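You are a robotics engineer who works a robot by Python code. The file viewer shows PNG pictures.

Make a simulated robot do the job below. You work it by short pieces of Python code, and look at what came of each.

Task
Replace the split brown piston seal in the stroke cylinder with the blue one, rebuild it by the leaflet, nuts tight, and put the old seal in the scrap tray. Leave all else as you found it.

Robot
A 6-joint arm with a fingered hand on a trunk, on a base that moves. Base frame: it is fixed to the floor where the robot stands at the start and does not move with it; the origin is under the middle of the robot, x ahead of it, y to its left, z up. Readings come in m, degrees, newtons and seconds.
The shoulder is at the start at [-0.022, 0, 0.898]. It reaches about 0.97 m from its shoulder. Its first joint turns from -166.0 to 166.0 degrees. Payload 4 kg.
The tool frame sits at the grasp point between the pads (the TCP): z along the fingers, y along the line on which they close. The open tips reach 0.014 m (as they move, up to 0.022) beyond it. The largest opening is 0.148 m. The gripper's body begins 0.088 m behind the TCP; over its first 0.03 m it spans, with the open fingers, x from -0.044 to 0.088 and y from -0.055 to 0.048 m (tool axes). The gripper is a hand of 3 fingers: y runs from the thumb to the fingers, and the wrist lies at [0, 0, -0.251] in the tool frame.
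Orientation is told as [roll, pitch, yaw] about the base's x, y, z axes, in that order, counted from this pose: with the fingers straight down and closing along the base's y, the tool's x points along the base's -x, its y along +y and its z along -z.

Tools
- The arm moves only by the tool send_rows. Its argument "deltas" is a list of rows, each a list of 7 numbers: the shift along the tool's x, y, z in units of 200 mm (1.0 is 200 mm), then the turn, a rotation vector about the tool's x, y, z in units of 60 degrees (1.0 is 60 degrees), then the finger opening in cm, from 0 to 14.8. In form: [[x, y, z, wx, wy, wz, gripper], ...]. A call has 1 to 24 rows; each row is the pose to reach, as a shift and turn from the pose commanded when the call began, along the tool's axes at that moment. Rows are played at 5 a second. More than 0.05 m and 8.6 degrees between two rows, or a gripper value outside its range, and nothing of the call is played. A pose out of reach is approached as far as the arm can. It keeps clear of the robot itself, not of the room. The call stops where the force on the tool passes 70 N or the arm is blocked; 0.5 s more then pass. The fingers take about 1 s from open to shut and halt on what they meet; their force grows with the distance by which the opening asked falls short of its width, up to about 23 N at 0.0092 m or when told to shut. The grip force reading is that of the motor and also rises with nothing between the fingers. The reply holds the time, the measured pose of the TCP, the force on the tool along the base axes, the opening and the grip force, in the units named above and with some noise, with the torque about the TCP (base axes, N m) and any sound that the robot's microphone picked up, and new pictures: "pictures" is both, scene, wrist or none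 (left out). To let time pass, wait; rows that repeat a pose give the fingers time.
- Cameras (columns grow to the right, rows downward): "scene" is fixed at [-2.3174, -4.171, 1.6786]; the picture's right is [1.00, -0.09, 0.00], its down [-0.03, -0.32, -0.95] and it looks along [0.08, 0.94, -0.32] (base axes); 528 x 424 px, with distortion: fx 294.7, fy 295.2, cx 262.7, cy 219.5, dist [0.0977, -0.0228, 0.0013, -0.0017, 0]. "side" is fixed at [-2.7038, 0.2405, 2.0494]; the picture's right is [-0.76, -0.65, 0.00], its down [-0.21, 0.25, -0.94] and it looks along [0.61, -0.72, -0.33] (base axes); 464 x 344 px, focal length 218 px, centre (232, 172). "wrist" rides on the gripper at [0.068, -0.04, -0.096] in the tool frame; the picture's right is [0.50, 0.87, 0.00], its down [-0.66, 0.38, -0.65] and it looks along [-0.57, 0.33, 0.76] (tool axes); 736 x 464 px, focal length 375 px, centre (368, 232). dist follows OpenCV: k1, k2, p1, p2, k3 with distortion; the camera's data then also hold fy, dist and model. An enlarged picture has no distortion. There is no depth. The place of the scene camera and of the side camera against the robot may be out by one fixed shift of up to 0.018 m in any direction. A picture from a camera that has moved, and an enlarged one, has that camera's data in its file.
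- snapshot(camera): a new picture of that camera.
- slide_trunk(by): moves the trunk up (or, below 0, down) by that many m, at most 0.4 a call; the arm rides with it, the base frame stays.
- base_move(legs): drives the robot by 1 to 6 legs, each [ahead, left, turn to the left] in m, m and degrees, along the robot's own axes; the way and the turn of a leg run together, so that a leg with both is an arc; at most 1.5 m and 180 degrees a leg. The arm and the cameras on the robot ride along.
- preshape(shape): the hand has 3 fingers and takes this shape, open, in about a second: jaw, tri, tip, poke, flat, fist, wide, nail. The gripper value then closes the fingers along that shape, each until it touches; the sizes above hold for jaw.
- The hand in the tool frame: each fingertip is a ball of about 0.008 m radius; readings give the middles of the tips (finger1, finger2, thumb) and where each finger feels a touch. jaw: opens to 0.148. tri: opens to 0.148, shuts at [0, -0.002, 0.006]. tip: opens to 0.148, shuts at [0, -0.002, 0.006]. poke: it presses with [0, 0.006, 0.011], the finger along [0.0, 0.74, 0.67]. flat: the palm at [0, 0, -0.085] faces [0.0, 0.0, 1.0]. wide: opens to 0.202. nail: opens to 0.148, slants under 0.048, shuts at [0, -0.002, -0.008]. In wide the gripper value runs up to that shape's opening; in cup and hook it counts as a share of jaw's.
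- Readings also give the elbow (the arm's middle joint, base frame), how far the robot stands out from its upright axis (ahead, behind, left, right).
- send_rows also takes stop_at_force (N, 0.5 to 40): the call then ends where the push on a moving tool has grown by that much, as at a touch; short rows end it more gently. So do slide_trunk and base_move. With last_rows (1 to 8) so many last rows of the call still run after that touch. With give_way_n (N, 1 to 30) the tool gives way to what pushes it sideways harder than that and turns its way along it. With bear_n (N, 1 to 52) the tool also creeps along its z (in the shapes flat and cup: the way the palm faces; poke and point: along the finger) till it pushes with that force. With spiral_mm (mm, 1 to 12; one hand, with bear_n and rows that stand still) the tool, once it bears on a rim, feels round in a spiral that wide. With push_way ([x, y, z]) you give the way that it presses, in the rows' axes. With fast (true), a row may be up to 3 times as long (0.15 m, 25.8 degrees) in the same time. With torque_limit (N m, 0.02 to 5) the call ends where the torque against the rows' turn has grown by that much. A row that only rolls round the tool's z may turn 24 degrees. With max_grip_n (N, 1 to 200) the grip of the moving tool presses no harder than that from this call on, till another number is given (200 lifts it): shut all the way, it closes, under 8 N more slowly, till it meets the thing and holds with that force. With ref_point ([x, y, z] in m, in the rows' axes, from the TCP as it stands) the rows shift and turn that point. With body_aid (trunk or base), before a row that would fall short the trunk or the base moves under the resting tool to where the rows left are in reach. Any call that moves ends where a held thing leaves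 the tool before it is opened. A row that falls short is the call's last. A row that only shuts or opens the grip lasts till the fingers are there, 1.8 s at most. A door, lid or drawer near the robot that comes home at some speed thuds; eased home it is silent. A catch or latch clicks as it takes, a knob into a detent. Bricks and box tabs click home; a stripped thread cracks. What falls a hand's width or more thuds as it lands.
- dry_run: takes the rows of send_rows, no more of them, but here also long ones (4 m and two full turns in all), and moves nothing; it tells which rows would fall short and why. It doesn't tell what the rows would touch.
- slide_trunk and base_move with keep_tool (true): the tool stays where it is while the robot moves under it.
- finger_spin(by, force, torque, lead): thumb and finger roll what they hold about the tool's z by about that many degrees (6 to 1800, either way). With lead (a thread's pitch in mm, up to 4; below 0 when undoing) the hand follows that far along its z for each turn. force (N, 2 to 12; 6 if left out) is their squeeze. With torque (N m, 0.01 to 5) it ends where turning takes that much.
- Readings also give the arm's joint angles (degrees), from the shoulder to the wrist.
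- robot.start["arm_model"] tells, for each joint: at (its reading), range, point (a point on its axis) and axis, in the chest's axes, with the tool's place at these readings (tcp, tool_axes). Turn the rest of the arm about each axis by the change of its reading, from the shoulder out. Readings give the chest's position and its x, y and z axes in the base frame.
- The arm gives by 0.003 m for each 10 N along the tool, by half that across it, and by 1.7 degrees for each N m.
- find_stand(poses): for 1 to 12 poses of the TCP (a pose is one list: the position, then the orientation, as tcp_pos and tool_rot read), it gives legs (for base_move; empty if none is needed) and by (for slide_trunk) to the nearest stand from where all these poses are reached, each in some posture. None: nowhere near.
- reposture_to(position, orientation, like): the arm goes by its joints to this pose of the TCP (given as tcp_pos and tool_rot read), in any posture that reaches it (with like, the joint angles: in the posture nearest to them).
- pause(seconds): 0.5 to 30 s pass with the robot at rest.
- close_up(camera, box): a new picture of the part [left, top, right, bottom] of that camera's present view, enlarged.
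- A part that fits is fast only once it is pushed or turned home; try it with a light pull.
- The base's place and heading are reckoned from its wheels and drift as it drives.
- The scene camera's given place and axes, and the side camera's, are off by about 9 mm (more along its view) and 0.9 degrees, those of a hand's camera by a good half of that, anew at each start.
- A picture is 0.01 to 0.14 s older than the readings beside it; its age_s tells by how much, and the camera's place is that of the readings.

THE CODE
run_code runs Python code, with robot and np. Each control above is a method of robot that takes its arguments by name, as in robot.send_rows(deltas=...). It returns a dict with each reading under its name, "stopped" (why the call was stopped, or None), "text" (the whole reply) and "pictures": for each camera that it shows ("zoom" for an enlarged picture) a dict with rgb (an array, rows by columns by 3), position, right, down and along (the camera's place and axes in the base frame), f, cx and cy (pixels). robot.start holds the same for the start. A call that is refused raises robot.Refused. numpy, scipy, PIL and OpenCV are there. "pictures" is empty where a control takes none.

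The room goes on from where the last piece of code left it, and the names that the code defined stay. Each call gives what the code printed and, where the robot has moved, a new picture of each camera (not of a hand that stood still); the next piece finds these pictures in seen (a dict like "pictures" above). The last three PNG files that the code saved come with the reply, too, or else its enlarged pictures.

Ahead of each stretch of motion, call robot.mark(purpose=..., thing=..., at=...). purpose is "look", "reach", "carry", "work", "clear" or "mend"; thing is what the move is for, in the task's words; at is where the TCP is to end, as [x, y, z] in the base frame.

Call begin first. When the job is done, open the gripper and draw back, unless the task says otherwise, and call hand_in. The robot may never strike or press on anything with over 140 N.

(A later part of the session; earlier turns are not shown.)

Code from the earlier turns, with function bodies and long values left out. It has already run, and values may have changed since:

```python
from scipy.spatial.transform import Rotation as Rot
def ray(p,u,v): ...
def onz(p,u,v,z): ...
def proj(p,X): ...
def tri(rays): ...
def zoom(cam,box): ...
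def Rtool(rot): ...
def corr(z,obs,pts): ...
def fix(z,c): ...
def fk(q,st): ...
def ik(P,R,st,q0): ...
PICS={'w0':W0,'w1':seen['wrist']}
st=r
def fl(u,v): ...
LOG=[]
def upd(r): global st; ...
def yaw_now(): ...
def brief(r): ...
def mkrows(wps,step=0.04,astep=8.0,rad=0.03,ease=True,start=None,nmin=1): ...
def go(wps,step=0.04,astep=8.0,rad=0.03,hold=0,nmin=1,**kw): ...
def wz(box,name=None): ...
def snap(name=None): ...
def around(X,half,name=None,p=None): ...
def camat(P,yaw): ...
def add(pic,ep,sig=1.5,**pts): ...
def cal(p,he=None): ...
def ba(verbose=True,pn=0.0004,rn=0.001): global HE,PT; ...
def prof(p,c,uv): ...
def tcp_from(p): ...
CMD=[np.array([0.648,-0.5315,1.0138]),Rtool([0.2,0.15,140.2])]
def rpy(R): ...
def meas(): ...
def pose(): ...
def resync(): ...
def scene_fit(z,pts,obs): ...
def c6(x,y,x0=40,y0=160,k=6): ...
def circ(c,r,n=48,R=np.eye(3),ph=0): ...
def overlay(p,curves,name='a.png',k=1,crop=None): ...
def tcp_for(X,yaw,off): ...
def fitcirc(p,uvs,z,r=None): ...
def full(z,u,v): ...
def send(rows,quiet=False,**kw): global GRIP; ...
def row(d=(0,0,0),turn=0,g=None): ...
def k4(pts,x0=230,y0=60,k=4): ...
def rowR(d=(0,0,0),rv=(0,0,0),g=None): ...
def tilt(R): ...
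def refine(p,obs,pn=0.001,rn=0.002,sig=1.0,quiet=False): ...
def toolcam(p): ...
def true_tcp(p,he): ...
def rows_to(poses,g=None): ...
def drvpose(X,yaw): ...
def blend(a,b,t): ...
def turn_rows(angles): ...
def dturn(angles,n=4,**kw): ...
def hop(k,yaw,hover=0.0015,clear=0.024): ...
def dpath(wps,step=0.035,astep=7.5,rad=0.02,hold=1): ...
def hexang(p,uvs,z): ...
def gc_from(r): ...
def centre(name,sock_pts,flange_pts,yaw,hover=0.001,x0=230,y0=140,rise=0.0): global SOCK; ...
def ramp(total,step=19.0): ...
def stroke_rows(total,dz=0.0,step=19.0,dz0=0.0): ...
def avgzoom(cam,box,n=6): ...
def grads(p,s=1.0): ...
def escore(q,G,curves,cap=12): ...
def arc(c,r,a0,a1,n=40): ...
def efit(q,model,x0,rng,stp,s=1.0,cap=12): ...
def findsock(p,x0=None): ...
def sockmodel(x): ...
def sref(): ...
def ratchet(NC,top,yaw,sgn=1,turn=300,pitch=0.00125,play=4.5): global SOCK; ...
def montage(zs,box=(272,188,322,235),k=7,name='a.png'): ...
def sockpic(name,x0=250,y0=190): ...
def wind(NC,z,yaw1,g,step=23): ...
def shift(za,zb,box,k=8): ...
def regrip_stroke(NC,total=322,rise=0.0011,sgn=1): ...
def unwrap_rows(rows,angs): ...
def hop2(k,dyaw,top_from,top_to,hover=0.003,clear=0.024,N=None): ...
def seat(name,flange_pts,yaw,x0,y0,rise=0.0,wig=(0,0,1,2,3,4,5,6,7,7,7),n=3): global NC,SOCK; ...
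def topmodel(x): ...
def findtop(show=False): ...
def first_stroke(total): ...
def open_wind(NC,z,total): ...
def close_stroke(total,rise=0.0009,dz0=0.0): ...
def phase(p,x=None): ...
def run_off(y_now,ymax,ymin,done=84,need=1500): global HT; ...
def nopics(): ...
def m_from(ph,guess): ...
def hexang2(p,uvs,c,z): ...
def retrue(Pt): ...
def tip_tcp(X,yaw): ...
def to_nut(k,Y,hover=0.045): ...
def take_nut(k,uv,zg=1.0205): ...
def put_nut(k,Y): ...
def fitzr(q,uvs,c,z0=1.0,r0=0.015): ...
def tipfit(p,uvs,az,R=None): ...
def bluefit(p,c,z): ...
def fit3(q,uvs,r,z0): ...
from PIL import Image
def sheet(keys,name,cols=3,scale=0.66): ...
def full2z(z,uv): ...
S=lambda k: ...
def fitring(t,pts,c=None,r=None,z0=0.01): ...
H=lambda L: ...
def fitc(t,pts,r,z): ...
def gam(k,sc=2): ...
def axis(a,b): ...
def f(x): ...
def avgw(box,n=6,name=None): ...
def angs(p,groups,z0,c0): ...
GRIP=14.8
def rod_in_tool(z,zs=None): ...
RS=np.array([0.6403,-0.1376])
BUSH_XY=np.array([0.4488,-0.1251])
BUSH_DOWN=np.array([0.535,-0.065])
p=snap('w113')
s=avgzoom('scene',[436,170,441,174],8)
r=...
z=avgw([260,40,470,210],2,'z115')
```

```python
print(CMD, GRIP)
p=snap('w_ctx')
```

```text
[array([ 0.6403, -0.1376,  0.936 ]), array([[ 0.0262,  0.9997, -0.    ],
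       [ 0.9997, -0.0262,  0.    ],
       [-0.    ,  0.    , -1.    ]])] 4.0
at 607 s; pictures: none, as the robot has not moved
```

```python
from PIL import Image
Image.fromarray(p['rgb']).save('a.png')
s=robot.snapshot(camera='side')['pictures']['side']
Image.fromarray(s['rgb']).save('b.png')
s=robot.snapshot(camera='scene')['pictures']['scene']
Image.fromarray(s['rgb']).save('c.png')
print(list(PICS.keys()))
print(robot.start['text'][:3000] if 'text' in robot.start else robot.start.keys())
```

```text
['w0', 'w1', 'w2', 'z5', 'z6', 'w3', 'c3', 'd3', 'e3', 'w4', 'c4', 'd4', 'e4', 'f4', 'g4', 'w5', 'w6', 'd6', 'w7', 'c7', 'e7', 's7', 't7', 'w8', 'c8', 'e8', 'c9', 'e9', 'f9', 'c10', 'c11', 'c12', 'c13', 'e13', 's13', 'h13', 'c14', 'c15', 'c16', 'e16', 'c17', 'c18', 'c19', 'e19', 'w20', 'c20', 'e20', 'c21', 'c22', 'w23', 'c23', 's23', 'e23', 'w24', 'd24', 'c25', 'c26', 'c27', 's27', 'c28', 'c29', 'c30', 'e30', 'c31', 'c32', 'c33', 'e33', 'c34', 'c35', 'e35', 'c36', 'c37', 'c38', 'w39', 'c39', 's39', 'e39', 'c40', 'c41', 'c42', 'c43', 'n_nFL', 'put_nFL', 'n_nBR', 'put_nBR', 'n_nBL', 'put_nBL', 'w44', 'c44', 'bush_grip', 'c45', 's45', 'w46', 'w47', 'w48', 's48', 'cap_held', 'cap_down', 'cap_free', 'w50', 'c50', 'd50', 'w51', 'c52', 'rod_out', 'c53', 's53', 't53', 'd53', 'c54', 'c55', 'now56', 'z56', 'w57', 'z57', 'w58', 'z58', 'w59', 'z59', 'w60', 'z60', 'w61', 'z61', 'z61b', 'w62', 'z62', 'w63', 'z63', 'w64', 'z64', 'w65', 'z65', 'w66', 'w67', 'z67', 'w68', 'z68', 'w69', 'w70', 'tube_grip', 'w71', 'tube_up', 'w72', 'tube_held', 'tube_down', 'tube_free', 'w73', 'z73', 'w74', 'z74', 'w75', 'w76', 'z76', 's76', 'w77', 'w78', 's78', 'w79', 's79', 'z79a', 'z79b', 'z79c', 'w80', 'z80', 'w81', 's81', 'w82', 's82', 'w83', 's83', 'z83', 's83b', 'w84', 'z84', 'w85', 'z85', 'w86',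 'z86', 'w87', 'z87', 'w88', 'z88', 's88', 'w89', 'z89', 'w90', 'z90', 'w91', 'z91', 'w92', 'w93', 'z93', 's93', 'w94', 's94', 'w95', 'w96', 's96', 'w97', 's97', 'w98', 'w99', 'w100', 'z100', 'w101', 'w102', 'z102', 'z102b', 's102', 'w103', 's103', 'w104', 's104', 'w105', 's105', 'z105', 'w106', 'z106', 'w107', 'z107', 'w108', 'z108', 's108', 'w109', 'z109', 's109', 'w110', 'z110', 's110', 'w111', 'w112', 'z112', 's112', 'bush_held', 's113', 'w113', 's114', 'bush_free', 'z115', 'w_ctx']
time_s: 0.0
tcp_pos: [0.0355, -0.3087, 1.133]
tool_rot: [0.0, 0.0, 0.1]
wrist_force: [-0.8, 0.9, 0.1]
wrist_torque: [-0.01, 0.01, -0.02]
width: 0.1478
finger_force: 0.0
shape: jaw
fingertips: [[0.0708, 0.0413, 0.0066], [-0.0714, 0.041, 0.0068], [-0.0004, -0.0814, 0.0061]]
joint angles: [100.6, -8.2, 0.0, 86.2, 13.8, 104.1, 172.5]
elbow: [0.0691, 0.0136, 1.2613]
trunk travel left (down, up): [-0.054, 0.263]
robot x, y, heading: [-0.0008, -0.002, -0.1]
stands out: [0.26, 0.315, 0.365, 0.4]
chest position: [-0.0509, 0.0011, 0.9058]
chest axes: [[0.972, 0.0, -0.2348], [0.0, 1.0, 0.0], [0.2348, 0.0, 0.972]]
at 607 s; pictures: a.png, b.png, c.png
```

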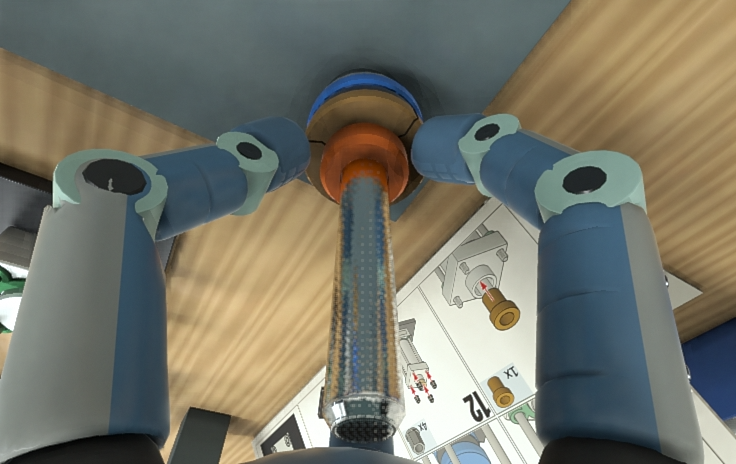

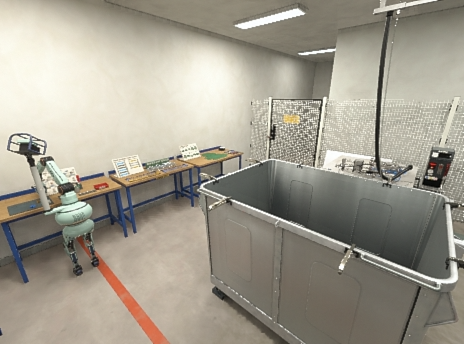

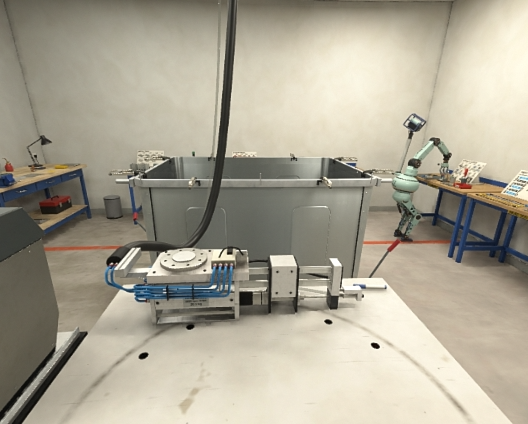

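```python
print(len(LOG), LOG[0].keys())
for k in ['w0','w1','w2','z5','z6','w3','c3','d3','e3','w4','c4','d4','e4','f4','g4','w5','w6','d6']:
    print(k, PICS[k]['rgb'].shape, PICS[k].get('box'))
sheet(['w1','w2','z5','z6'],'a.png')
sheet(['w3','c3','d3','e3'],'b.png')
sheet(['c4','d4','e4','f4'],'c.png')
```

```text
279 dict_keys(['stopped', 'text', 'time_s', 'tcp_pos', 'tool_rot', 'wrist_force', 'wrist_torque', 'width', 'finger_force', 'shape', 'fingertips', 'joint angles', 'elbow', "joints allow a turn about the tool's z of", 'trunk travel left (down, up)', 'robot x, y, heading', 'stands out', 'chest position', 'chest axes'])
w0 (464, 736, 3) None
w1 (464, 736, 3) None
w2 (464, 736, 3) None
z5 (464, 736, 3) None
z6 (464, 736, 3) None
w3 (464, 736, 3) None
c3 (464, 736, 3) [160, 100, 360, 226]
d3 (464, 736, 3) [200, 0, 480, 176]
e3 (464, 736, 3) [130, 215, 330, 341]
w4 (464, 736, 3) None
c4 (464, 736, 3) [83, 258, 203, 334]
d4 (464, 736, 3) [233, 20, 493, 183]
e4 (464, 736, 3) [120, 130, 300, 244]
f4 (464, 736, 3) [310, 160, 530, 299]
g4 (464, 736, 3) [500, 90, 736, 239]
w5 (464, 736, 3) None
w6 (464, 736, 3) None
d6 (464, 736, 3) [300, 0, 420, 140]
at 607 s; pictures: a.png, b.png, c.png
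```

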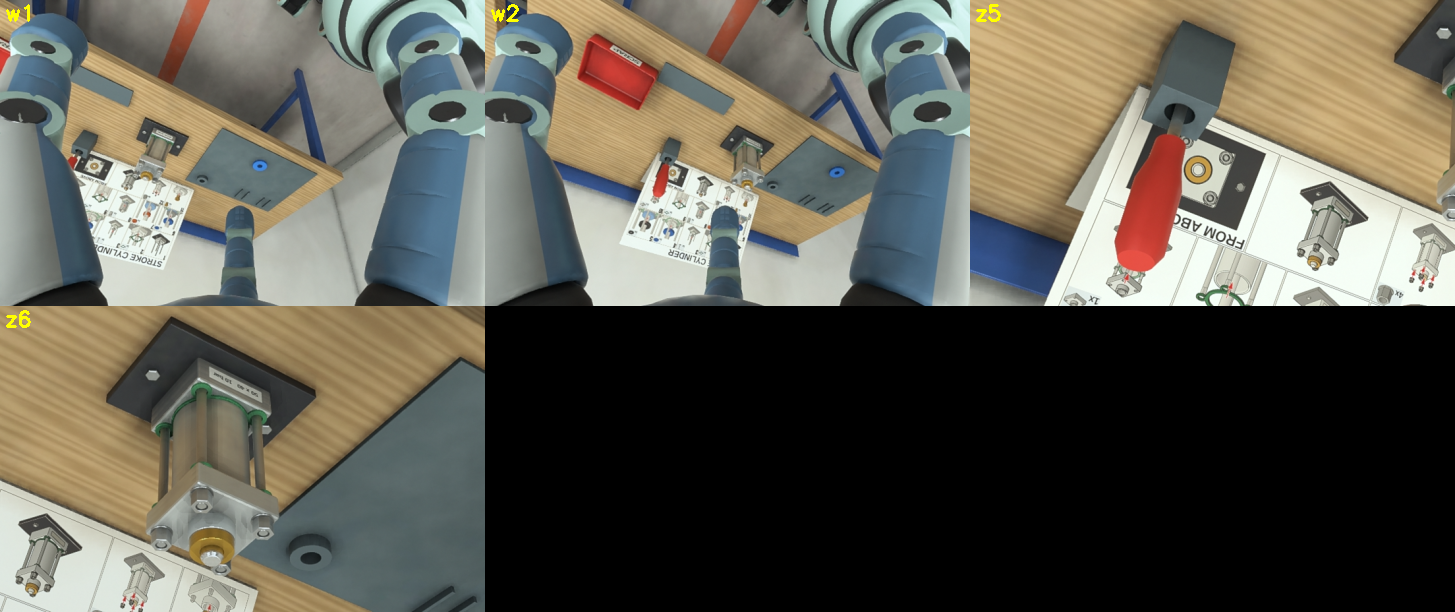

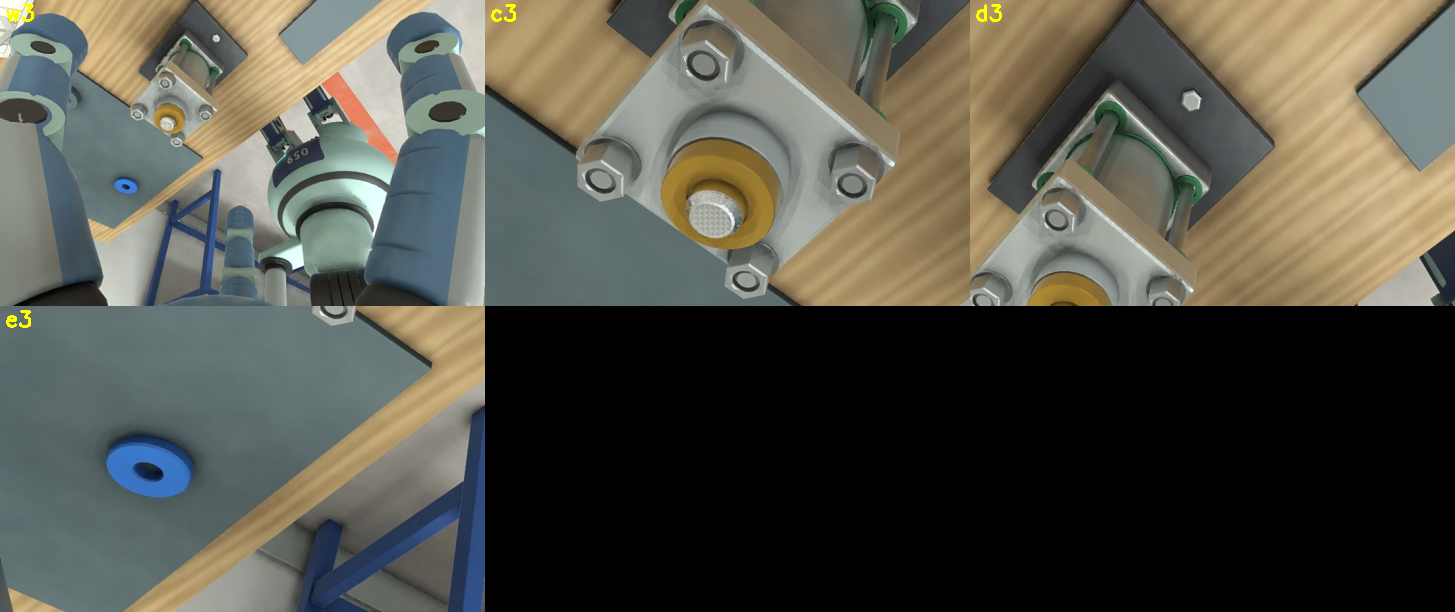

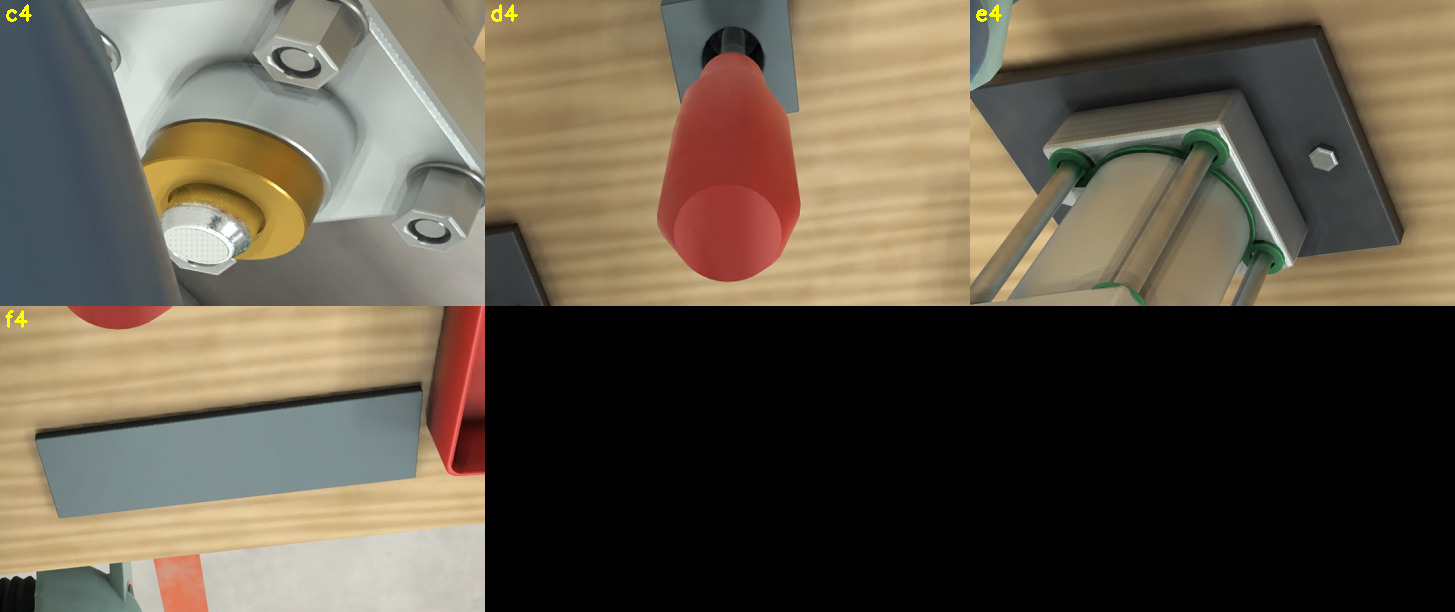

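```python
for i,r in enumerate(LOG):
    if 150<=i<=201:
        print(i, round(r['time_s'],1), np.round(r['tcp_pos'],4), round(r['tool_rot'][2]), 'F',np.round(r['wrist_force'],1),'w',round(r['width']*1000,1),'ff',r['finger_force'], (r['stopped'] or '')[12:50])
sheet(['c50','d50','c52','c53','s53','t53','d53','c54','c55'],'a.png')
sheet(['z56','z57','z58','z59','z60','z61','z62','z63','z64'],'b.png')
sheet(['z65','z67','z68','z73','z74','z76','z79a','z79b','z79c'],'c.png')
```

```text
150 361.9 [ 0.4984 -0.2993  1.0205] -10 F [-0.1 -0.3 -0.1] w 13.4 ff 6.4 
151 363.2 [ 0.4982 -0.3003  1.0318] -10 F [-0.8 -0.8 -0.6] w 11.7 ff 8.3 
152 366.1 [ 0.4289 -0.5078  0.8858] -30 F [0.1 0.2 0.2] w 11.8 ff 8.5 
153 367.6 [ 0.4286 -0.507   0.8809] -30 F [-0.7 -0.6  1.5] w 12.1 ff 7.6 ow 5: the force on the tool changed by
154 368.8 [ 0.4285 -0.5071  0.8808] -30 F [ 0.  -0.1  0.6] w 21.7 ff 0.0 
155 371.8 [ 0.5497 -0.3537  1.0519] -79 F [0.5 0.  0.2] w 20.7 ff 0.0 
156 372.9 [ 0.5492 -0.3557  1.0189] -79 F [ 1.4 -0.2 -0.8] w 20.7 ff 0.1 
157 373.8 [ 0.5489 -0.3555  1.019 ] -79 F [-0.6  0.8  0.5] w 10.5 ff 5.4 
158 375.0 [ 0.5496 -0.3545  1.0313] -79 F [-0.4  0.2  0.1] w 11.2 ff 5.7 
159 377.8 [ 0.4276 -0.5482  0.8868] -79 F [ 0.5 -0.7 -0.4] w 11.3 ff 5.7 
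160 379.2 [ 0.4277 -0.5499  0.8804] -79 F [0.5 0.  0.8] w 11.9 ff 6.5 ow 5: the force on the tool changed by
161 380.5 [ 0.4284 -0.5489  0.8805] -79 F [-0.9  0.6  0.5] w 21.4 ff 0.1 
162 383.8 [ 0.5493 -0.3013  1.0519] -98 F [0.3 0.1 0.4] w 20.4 ff 0.1 
163 384.8 [ 0.5512 -0.3016  1.019 ] -98 F [ 0.6  0.7 -0.7] w 20.4 ff 0.1 
164 385.9 [ 0.5502 -0.3022  1.019 ] -98 F [-1.4  1.  -0.1] w 12.4 ff 6.9 
165 387.2 [ 0.5514 -0.3027  1.03  ] -98 F [-0.2  0.7  0.1] w 11.2 ff 7.2 
166 390.7 [ 0.428  -0.592   0.8855] -92 F [-0.1  0.1 -0.6] w 10.3 ff 7.8 
167 392.0 [ 0.4266 -0.5928  0.8816] -92 F [ 0.4 -0.3  0.2] w 10.4 ff 8.0 ow 4: the force on the tool changed by
168 393.2 [ 0.4266 -0.5928  0.8816] -92 F [-0.1 -0.1  0.8] w 21.9 ff 0.0 
169 396.5 [ 0.5252 -0.3272  1.0744] -92 F [ 0.   0.3 -0.8] w 54.2 ff 0.0 
170 397.8 [ 0.5221 -0.3267  1.0244] -92 F [-0.3 -0.1  0.2] w 43.4 ff 0.0 
171 398.8 [ 0.5229 -0.3255  1.0283] -91 F [-0.3  3.8 11.8] w 24.4 ff 9.8 
172 399.8 [ 0.5227 -0.3266  1.0323] -91 F [-0.2  0.6  3.8] w 23.1 ff 10.1 ow 3: the force on the tool changed by
173 401.1 [ 0.523  -0.3269  1.0359] -91 F [-0.3  0.2  0.1] w 96.0 ff 0.0 
174 402.3 [ 0.5228 -0.3267  0.9948] -91 F [1.1 0.2 0.3] w 96.1 ff 0.1 
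175 403.9 [ 0.5231 -0.3268  0.9948] -91 F [ 1.2 -0.4 -0.2] w 72.1 ff 16.1 
176 407.9 [ 0.5234 -0.3267  1.0628] -91 F [ 0.  -1.3 -3.2] w 71.4 ff 15.7 
177 410.6 [ 0.4437 -0.1252  0.8915] -91 F [-0.2 -0.1 -4.3] w 71.4 ff 15.9 
178 412.0 [ 0.4423 -0.1253  0.8865] -91 F [ 0.   0.4 -1.5] w 71.5 ff 15.6 ow 5: the force on the tool changed by
179 412.8 [ 0.4423 -0.1253  0.8864] -91 F [ 0.2 -0.2 -1.3] w 71.3 ff 15.9 
180 414.1 [ 0.4428 -0.1259  0.8857] -91 F [-0.5 -0.2  0.3] w 97.2 ff 0.1 
181 417.0 [ 0.5229 -0.3271  1.0595] -91 F [0.7 0.6 0.5] w 83.9 ff 0.1 
182 418.7 [ 0.5224 -0.3264  1.0226] -91 F [0.  0.3 0.5] w 29.5 ff 0.0 
183 420.6 [ 0.5223 -0.3262  1.0212] -91 F [-0.6 -0.3 -0.6] w 11.8 ff 23.5 
184 424.1 [ 0.5235 -0.3262  1.0706] -91 F [ 0.2 -0.1 -3. ] w 11.8 ff 23.0 
185 426.5 [ 0.5243 -0.3271  1.1106] -91 F [ 0.2 -0.2 -3.4] w 11.8 ff 22.5 
186 430.2 [ 0.6366 -0.1403  1.0289] -91 F [ 0.4  0.5 -3.8] w 11.8 ff 23.2 
187 432.7 [ 0.6381 -0.1401  0.9991] -91 F [-0.6  0.3 -2.5] w 11.9 ff 23.2 ow 10: the force on the tool changed b
188 434.0 [ 0.6375 -0.1407  0.9958] -91 F [-0.5  0.1  0. ] w 36.3 ff 0.1 
189 435.3 [ 0.6372 -0.1398  0.9431] -91 F [0.4 0.6 1. ] w 43.5 ff 0.1 
190 437.1 [ 0.6376 -0.1397  0.9236] -91 F [-1.1  0.7  0.7] w 37.3 ff 0.0 
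191 438.2 [ 0.6377 -0.1396  0.9231] -91 F [-0.1  0.   1.6] w 37.0 ff 0.2 ow 3: the force on the tool changed by
192 439.0 [ 0.638  -0.1396  0.9252] -91 F [1.1 0.8 1.9] w 33.9 ff 5.0 
193 440.8 [ 0.6376 -0.1396  0.9382] -91 F [ 1.6  0.1 -3.1] w 29.6 ff 6.9 
194 441.6 [ 0.6377 -0.1396  0.938 ] -91 F [-0.1  0.7 -3.6] w 29.6 ff 7.1 
195 443.4 [ 0.6367 -0.1394  0.9262] -91 F [-0.6  0.3 -3.8] w 29.7 ff 7.2 
196 444.4 [ 0.6366 -0.1395  0.9264] -91 F [-0.4 -0.2 -2.6] w 30.3 ff 18.2 
197 445.8 [ 0.6427 -0.1391  0.9275] -91 F [-1.8 -1.  -2.5] w 30.4 ff 17.8 
198 447.2 [ 0.6448 -0.1388  0.9298] -91 F [-0.9  0.3 -3.4] w 29.9 ff 23.1 
199 449.2 [ 0.6387 -0.1405  0.929 ] -91 F [0.3 1.1 2.3] w 29.9 ff 4.7 ow 7: the force on the tool changed by
200 450.4 [ 0.637  -0.1401  0.9339] -91 F [ 0.3 -0.6  1.2] w 26.4 ff 4.9 
201 451.3 [ 0.6369 -0.1405  0.9434] -91 F [-1.1 -0.2  0. ] w 43.9 ff 0.1
at 607 s; pictures: a.png, b.png, c.png
```

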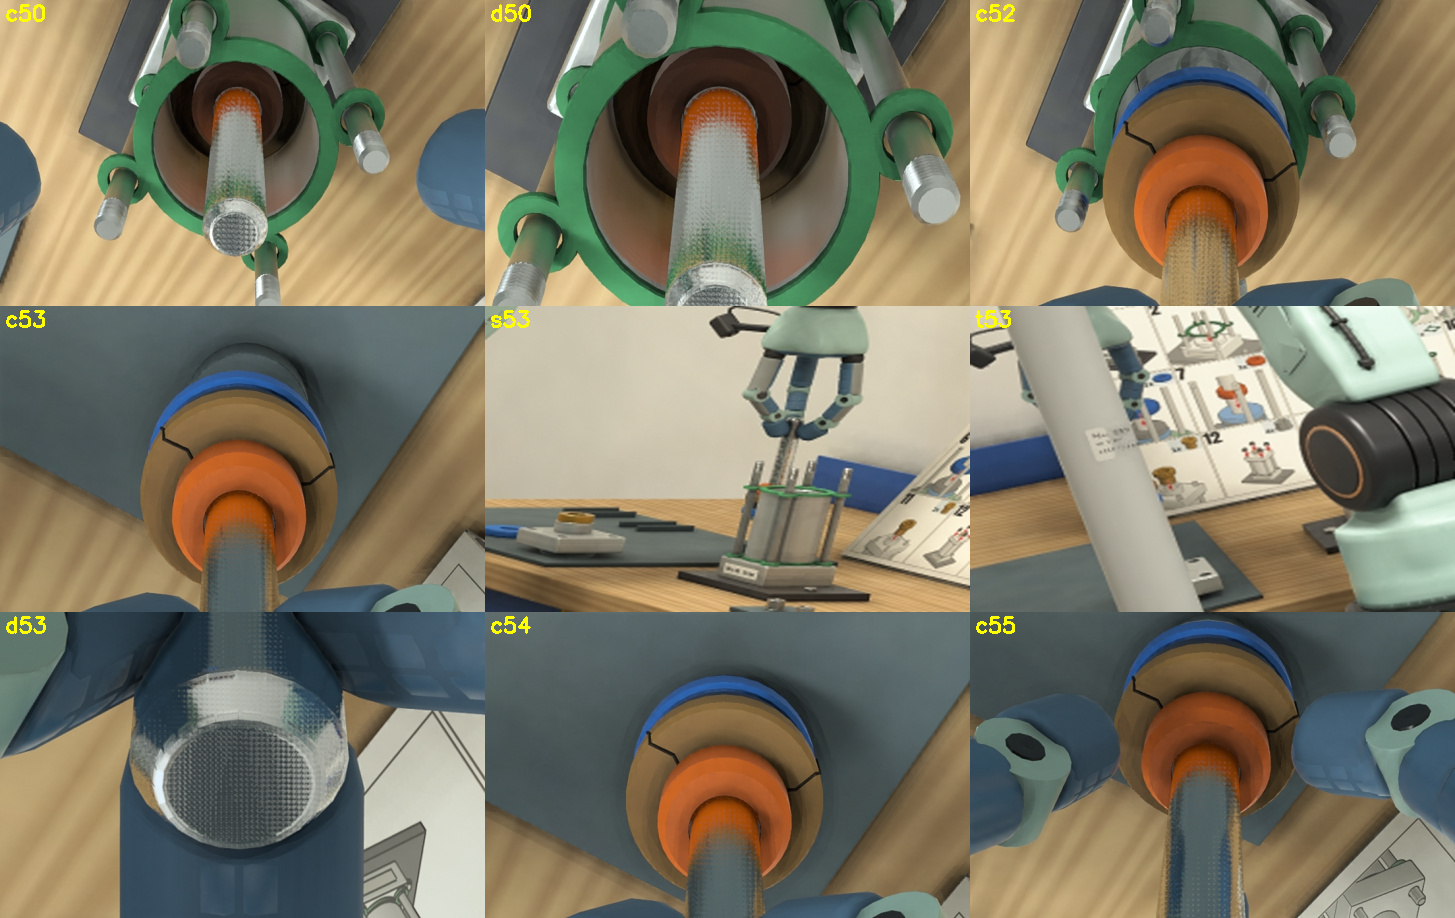

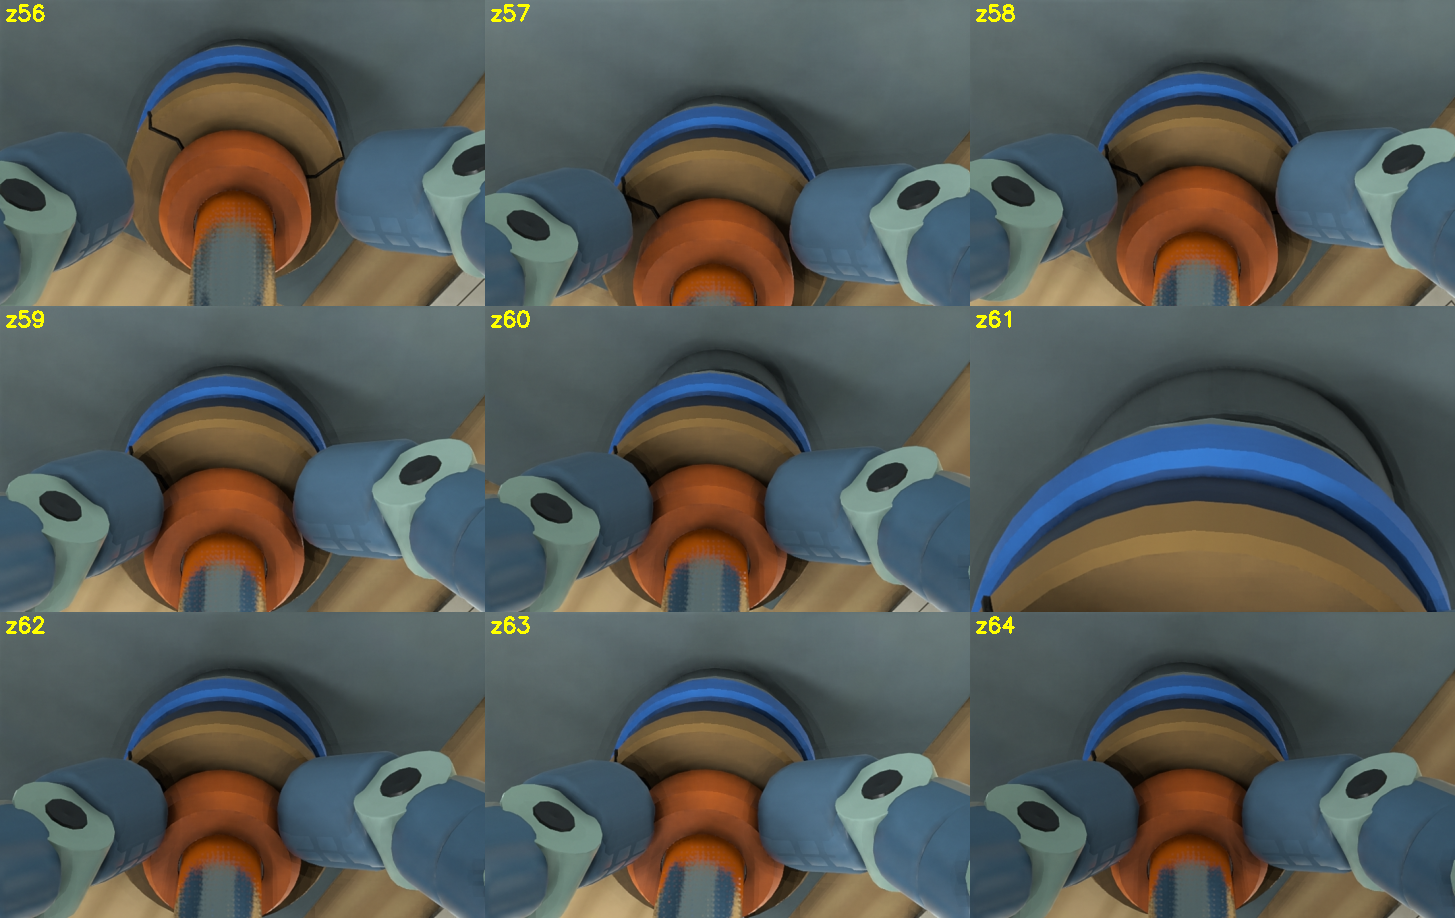

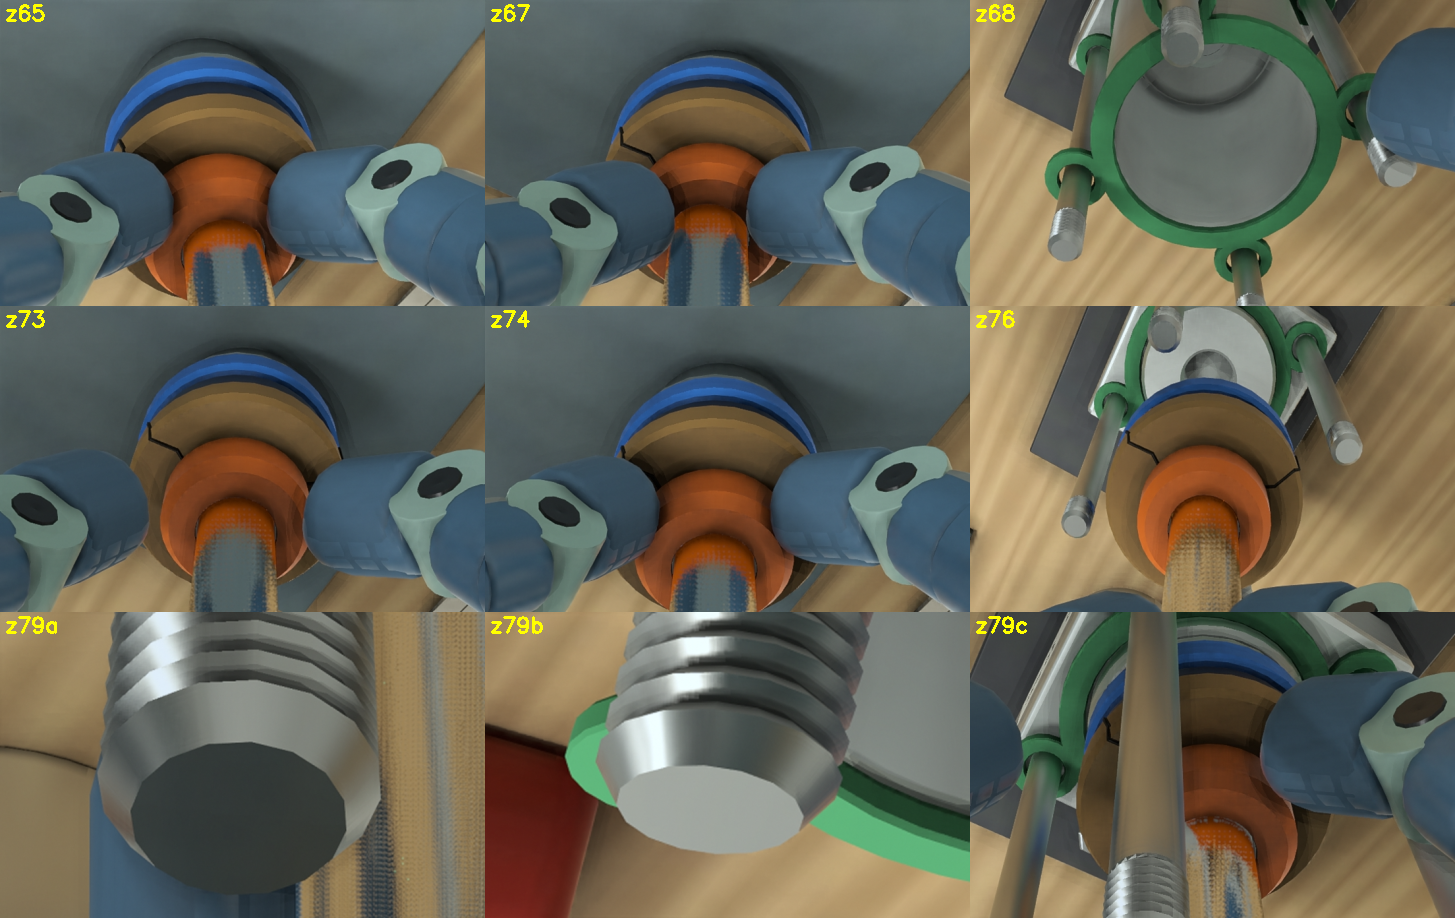

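```python
for i in (184,222,249,252,253): print(i, LOG[i]['text'][:400].replace('\n',' | '))
robot.mark(purpose='reach',thing='orange bumper',at=[0.6408,-0.137,0.925])
r=go([((0.6405,-0.1374,0.9255),-91.5,3.9)],step=0.006)
r=send([row(g=3.2),row(g=2.2),row(g=2.2)],max_grip_n=9)
robot.mark(purpose='work',thing='orange bumper',at=[0.6408,-0.137,0.932])
r=send([row((0,0,0.003)),row((0,0,0.0065))]+[row((0,0,0.0065))]*4)
print(r['text'])
z=wz([270,40,470,166],'z116'); Image.fromarray(z['rgb']).save('a.png')
s=avgzoom('scene',[443,170,447,173],6) if False else None
```

```text
184 time_s: 424.1 | tcp_pos: [0.5235, -0.3262, 1.0706] | tool_rot: [-0.3, 0.1, -91.4] | wrist_force: [0.2, -0.1, -3.0] | wrist_torque: [0.0, -0.04, 0.0] | width: 0.0118 | finger_force: 23.0 | shape: tip | fingertips: [[0.0116, 0.007, 0.0058], [-0.0113, 0.0069, 0.0051], [0.0004, -0.012, 0.0055]] | touch: [[0.0062, 0.0039, 0.005], [-0.0077, 0.0046, 0.0048], [0.0005, -0.0077, 0.0043]] | joint angles: [7.2, 1.1, 0.0, 110.3, 
222 time_s: 496.5 | tcp_pos: [0.5219, -0.3271, 1.0213] | tool_rot: [-0.3, 0.1, -91.3] | wrist_force: [0.1, -0.4, -1.7] | wrist_torque: [-0.02, 0.01, -0.04] | width: 0.01 | finger_force: 23.1 | shape: tip | fingertips: [[0.0105, 0.0071, 0.0061], [-0.0103, 0.0061, 0.0052], [0.0003, -0.0118, 0.006]] | touch: [[0.0069, 0.0039, 0.0058], [-0.0071, 0.0047, 0.0055], [-0.0002, -0.0073, 0.0055]] | joint angles: [7.1, 4.5, 0.0, 114
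249 time_s: 552.2 | tcp_pos: [0.5225, -0.3255, 1.0276] | tool_rot: [-0.1, 0.1, -91.4] | wrist_force: [0.3, 0.4, -3.6] | mean force: [0.21, 0.05, -3.32] | wrist_torque: [-0.01, 0.0, -0.01] | width: 0.0135 | finger_force: 22.9 | shape: tip | fingertips: [[0.0113, 0.0057, 0.0048], [-0.0112, 0.0076, 0.0051], [-0.0005, -0.0122, 0.0047]] | touch: [[0.007, 0.0041, 0.0048], [-0.0075, 0.0054, 0.0049], [0.0005, -0.0073, 0.0054]] | j
252 time_s: 557.9 | tcp_pos: [0.5228, -0.3263, 1.0192] | tool_rot: [-0.1, 0.1, -91.4] | wrist_force: [-1.2, 0.1, 1.5] | wrist_torque: [-0.01, -0.04, 0.0] | width: 0.0143 | finger_force: 23.1 | shape: tip | fingertips: [[0.0113, 0.0057, 0.0048], [-0.011, 0.0061, 0.0049], [0.0, -0.0124, 0.0041]] | touch: [[0.0073, 0.004, 0.0052], [-0.0069, 0.0058, 0.0052], [-0.0005, -0.0069, 0.0049]] | joint angles: [7.1, 4.7, 0.0, 114.9, 
253 time_s: 560.7 | tcp_pos: [0.5211, -0.3279, 1.0244] | tool_rot: [-0.1, 0.1, -91.4] | wrist_force: [0.9, 0.1, -3.0] | mean force: [0.08, -0.33, -3.29] | wrist_torque: [-0.02, 0.03, 0.01] | width: 0.0143 | finger_force: 23.3 | shape: tip | fingertips: [[0.0113, 0.0057, 0.0048], [-0.011, 0.0061, 0.0049], [0.0, -0.0124, 0.0041]] | touch: [[0.0068, 0.0044, 0.005], [-0.0073, 0.0044, 0.0055], [0.0003, -0.0075, 0.0036]] | joint
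time_s=608.2 tcp_pos=[0.6372, -0.1393, 0.9257] tool_rot=[0.4, 0.3, -91.6] wrist_force=[0.5, -0.1, 0.3] wrist_torque=[0.0, -0.02, -0.01] width=0.0394 finger_force=0.1 joint angles=[-15.2, 29.2, 0.0, 92.9, -2.8, 49.0, 18.6]
   >> joints allow a turn about the tool's z of: [150.0, -190.0]
   cmd [ 0.6405 -0.1374  0.9255] [  0.    0.  -91.5] meas-cmd mm [-3.3 -1.9  0.2]
time_s=609.3 tcp_pos=[0.6374, -0.1392, 0.9256] tool_rot=[0.4, 0.3, -91.6] wrist_force=[1.0, -0.1, 0.0] wrist_torque=[-0.01, 0.0, 0.05] width=0.0306 finger_force=7.7 joint angles=[-15.2, 29.2, 0.0, 92.9, -2.8, 48.9, 18.6]
   >> mean force: [0.26, -0.28, 0.09] | touch: [[0.014, 0.0079, 0.0049], [-0.0129, 0.0096, 0.0053], [0.0017, -0.0155, 0.0046]] | joints allow a turn about the tool's z of: [150.0, -190.0]
   cmd [ 0.6405 -0.1374  0.9255] [  0.    0.  -91.5] meas-cmd mm [-3.1 -1.8  0.1]
time_s=610.6 tcp_pos=[0.6371, -0.1397, 0.9314] tool_rot=[0.4, 0.3, -91.6] wrist_force=[0.4, -0.1, -4.2] wrist_torque=[-0.01, -0.01, 0.01] width=0.0303 finger_force=8.7 joint angles=[-15.2, 28.7, 0.0, 92.8, -2.8, 49.6, 18.6]
   >> mean force: [-0.3, 0.15, -3.39] | touch: [[0.0145, 0.0079, 0.0058], [-0.0116, 0.008, 0.0047], [0.0017, -0.015, 0.0053]] | joints allow a turn about the tool's z of: [150.0, -190.0]
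   cmd [ 0.6405 -0.1374  0.932 ] [  0.    0.  -91.5] meas-cmd mm [-3.4 -2.3 -0.6]
time_s: 610.6
tcp_pos: [0.6371, -0.1397, 0.9314]
tool_rot: [0.4, 0.3, -91.6]
wrist_force: [0.4, -0.1, -4.2]
mean force: [-0.3, 0.15, -3.39]
wrist_torque: [-0.01, -0.01, 0.01]
width: 0.0303
finger_force: 8.7
shape: tip
fingertips: [[0.0188, 0.0101, 0.004], [-0.0183, 0.0116, 0.0048], [0.0004, -0.0216, 0.0048]]
touch: [[0.0145, 0.0079, 0.0058], [-0.0116, 0.008, 0.0047], [0.0017, -0.015, 0.0053]]
joint angles: [-15.2, 28.7, 0.0, 92.8, -2.8, 49.6, 18.6]
elbow: [0.3609, -0.2222, 1.3721]
joints allow a turn about the tool's z of: [150.0, -190.0]
trunk travel left (down, up): [-0.251, 0.066]
robot x, y, heading: [0.1382, -0.2801, 0.3]
stands out: [0.553, 0.292, 0.365, 0.26]
chest position: [0.0789, -0.2798, 1.1049]
chest axes: [[0.9881, 0.0029, -0.1535], [-0.0029, 1.0, -0.0001], [0.1535, 0.0005, 0.9881]]
at 611 s; pictures: scene, wrist, side, a.png
```

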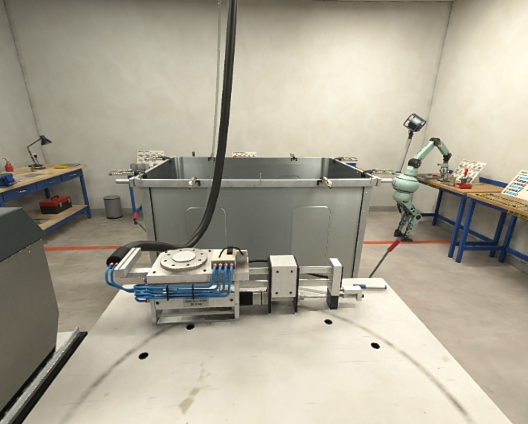

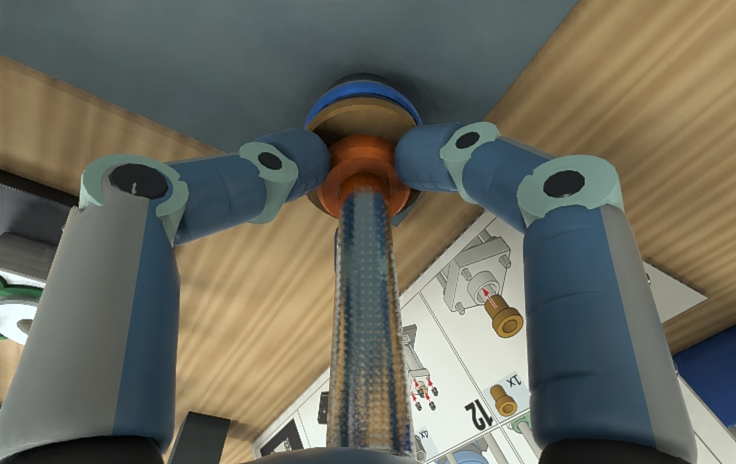

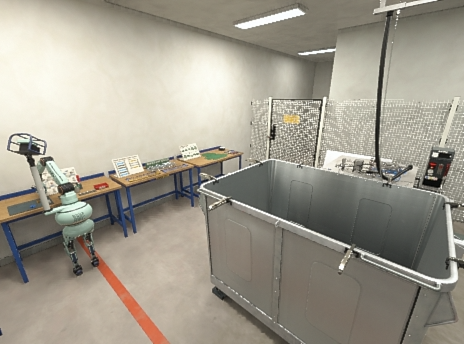

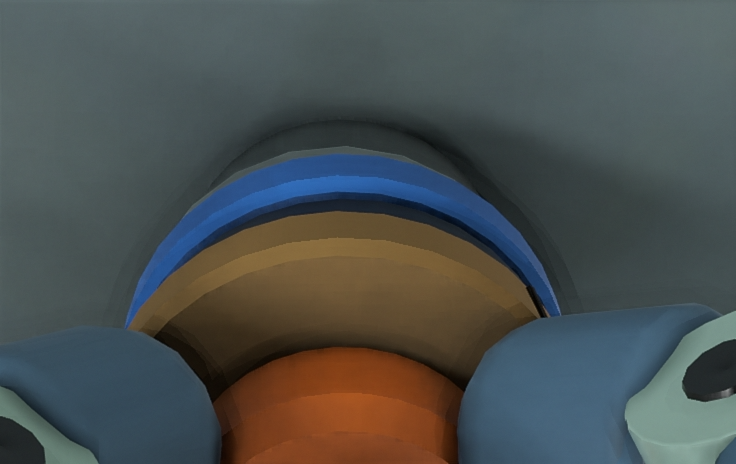

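```python
am=robot.start['arm_model']
z=avgzoom('scene',[443,168,447,171],6); PICS['s116']=z
Image.fromarray(z['rgb']).resize((1056,848),Image.BICUBIC).save('a.png')
print({k:(v if k!='rgb' else v.shape) for k,v in z.items()})
Image.fromarray(PICS['w1']['rgb']).save('b.png')
Image.fromarray(PICS['w69']['rgb']).save('c.png')
```

```text
{'position': array([-2.3174, -4.171 ,  1.6786]), 'right': array([ 0.9962, -0.0874,  0.    ]), 'down': array([-0.028 , -0.3194, -0.9472]), 'along': array([ 0.0828,  0.9436, -0.3206]), 'f': 4754.1, 'cx': -2610.5, 'cy': 967.0, 'age_s': 0.066, 'rgb': (425, 528, 3)}
at 611 s; pictures: a.png, b.png, c.png
```

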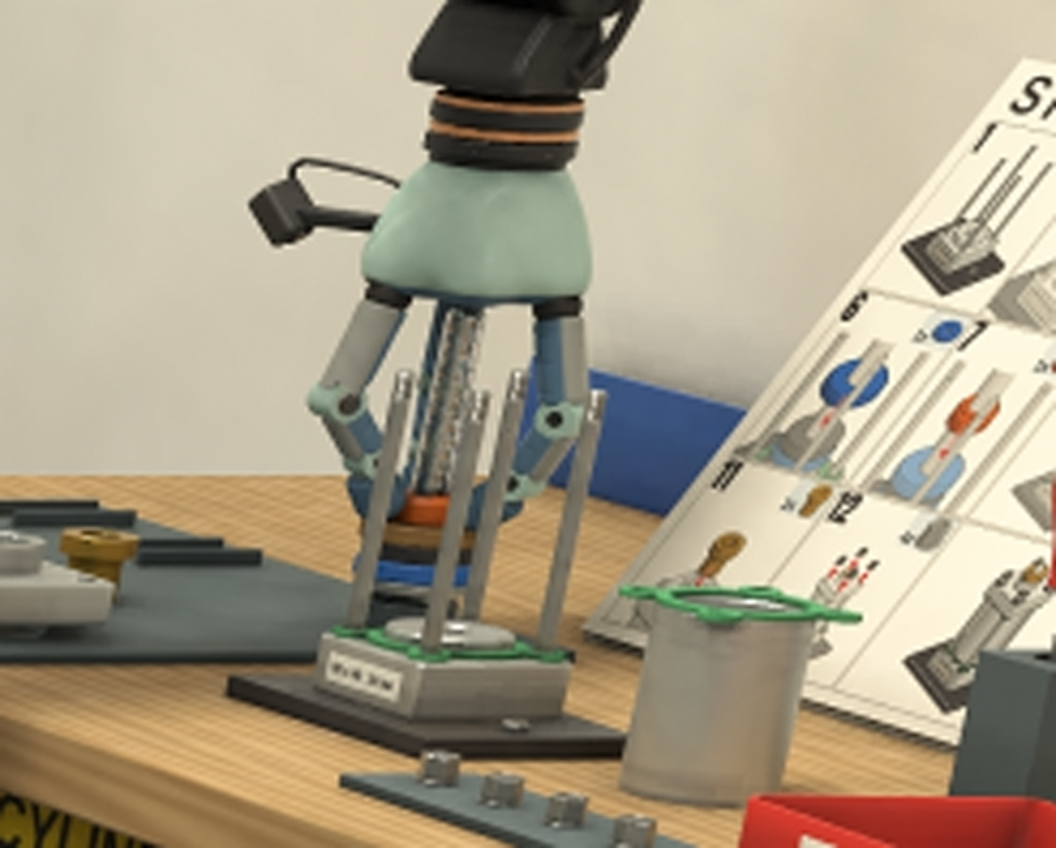

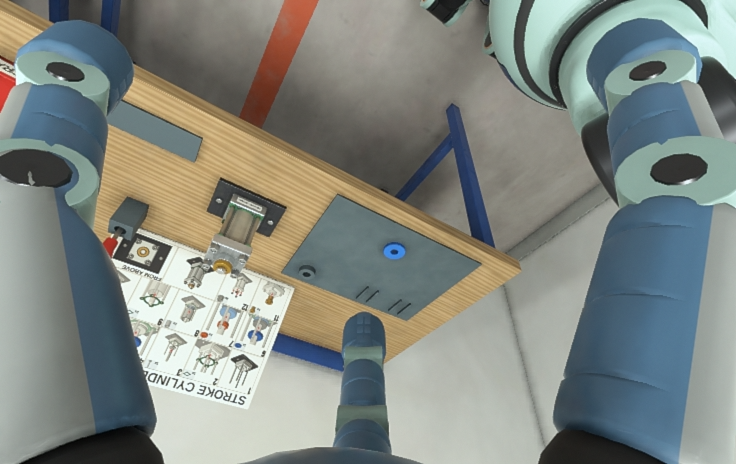

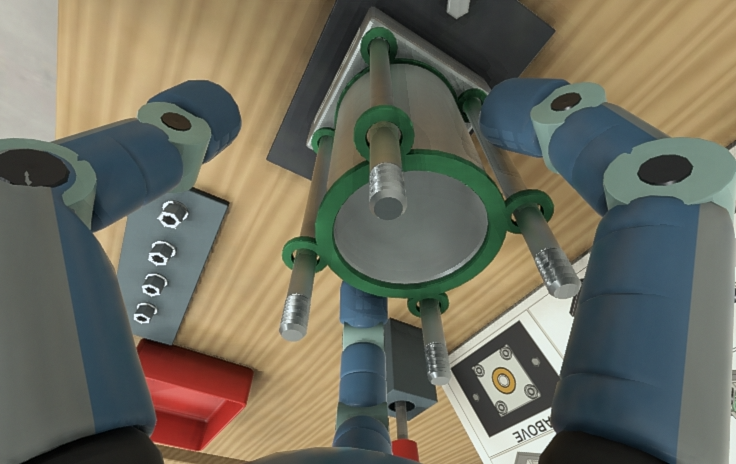

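```python
def onplane(p,u,v,n,d):
    o,r=ray(p,u,v); return o+r*(d-o@n)/(r@n)
tc=toolcam(PICS['w_ctx'])
print(tc['position'],tc['f'])
obs={'open':[(33,168),(66,72),(679,169),(648,71)],'85':[(32,168),(174,121),(664,170),(565,102)],'39':[(113,176),(249,150),(585,180),(486,132)],'30':[(137,182),(268,160),(566,184),(469,140)]}
for w1,w2 in [(0.010,0.009),(0.012,0.010)]:
  for k,o in obs.items():
    a=onplane(tc,*o[0],np.array([1,0,0.]),w1); b=onplane(tc,*o[1],np.array([1,0,0.]),w2)
    n=np.array([0.5,-0.866,0]); e=np.array([0.866,0.5,0])
    c=onplane(tc,*o[2],n,w1); d=onplane(tc,*o[3],n,w2)
    print(k,'thumb',(a[1:]*1000).round(1),(b[1:]*1000).round(1),'len',round(np.linalg.norm((a-b)[1:])*1000,1),'| f1',np.round([c@e*1000,c[2]*1000],1),np.round([d@e*1000,d[2]*1000],1))
# arm model
AP=np.array(am['point']); AA=np.array(am['axis']); A0=np.array(am['at']); ATCP=np.array(am['tcp']); AR=np.array(am['tool_axes']).T
def fk(q,stt=None,allp=False):
    stt=stt or st
    R=np.eye(3); t=np.zeros(3); pts=[]
    for i in range(7):
        if i==2: continue
        Ri=Rot.from_rotvec(AA[i]/np.linalg.norm(AA[i])*np.radians(q[i]-A0[i])).as_matrix()
        pts.append(R@AP[i]+t)
        t=t+R@(AP[i]-Ri@AP[i]); R=R@Ri
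    Cc=np.array(stt['chest axes']).T; c0=np.array(stt['chest position'])
    P=Cc@(R@ATCP+t)+c0; Rr=Cc@R@AR
    return (P,Rr,np.array(pts)@Cc.T+c0) if allp else (P,Rr)
P,R,pts=fk(st['joint angles'],allp=True); print(P,rpy(R),st['tcp_pos'],st['tool_rot']); print(pts.round(3), st['elbow'])
```

```text
[ 0.0641 -0.0346 -0.096 ] 374.8
open thumb [-65.6 -44.2] [-77.4 -13.6] len 32.7 | f1 [ 64.7 -44.5] [ 76.1 -13.1]
85 thumb [-65.7 -44.2] [-55.2 -13.6] len 32.3 | f1 [ 63.1 -43.5] [ 60.3 -10. ]
39 thumb [-56.2 -39.2] [-37.8 -11.6] len 33.2 | f1 [ 53.  -38.7] [42.  -6.6]
30 thumb [-52.5 -38.4] [-32.7 -12.1] len 32.9 | f1 [ 50.1 -37.7] [37.5 -6.5]
open thumb [-64.5 -46.1] [-76.6 -15.1] len 33.2 | f1 [ 63.7 -46.5] [ 75.4 -14.7]
85 thumb [-64.5 -46.1] [-54.8 -15.1] len 32.5 | f1 [ 62.2 -45.6] [ 59.8 -11.6]
39 thumb [-55.4 -41.3] [-37.8 -13.1] len 33.2 | f1 [ 52.5 -40.9] [41.9 -8.3]
30 thumb [-51.9 -40.5] [-32.7 -13.7] len 33.0 | f1 [ 49.6 -40. ] [37.5 -8.2]
[ 0.6377 -0.1386  0.9316] [  0.3356   0.2797 -91.5947] [0.6371, -0.1397, 0.9314] [0.4, 0.3, -91.6]
[[ 0.083 -0.28   0.935]
 [ 0.109 -0.28   1.1  ]
 [ 0.359 -0.223  1.375]
 [ 0.464 -0.193  1.333]
 [ 0.636 -0.14   1.182]
 [ 0.637 -0.139  1.112]] [0.3609, -0.2222, 1.3721]
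at 611 s; pictures: none, as the robot has not moved
```

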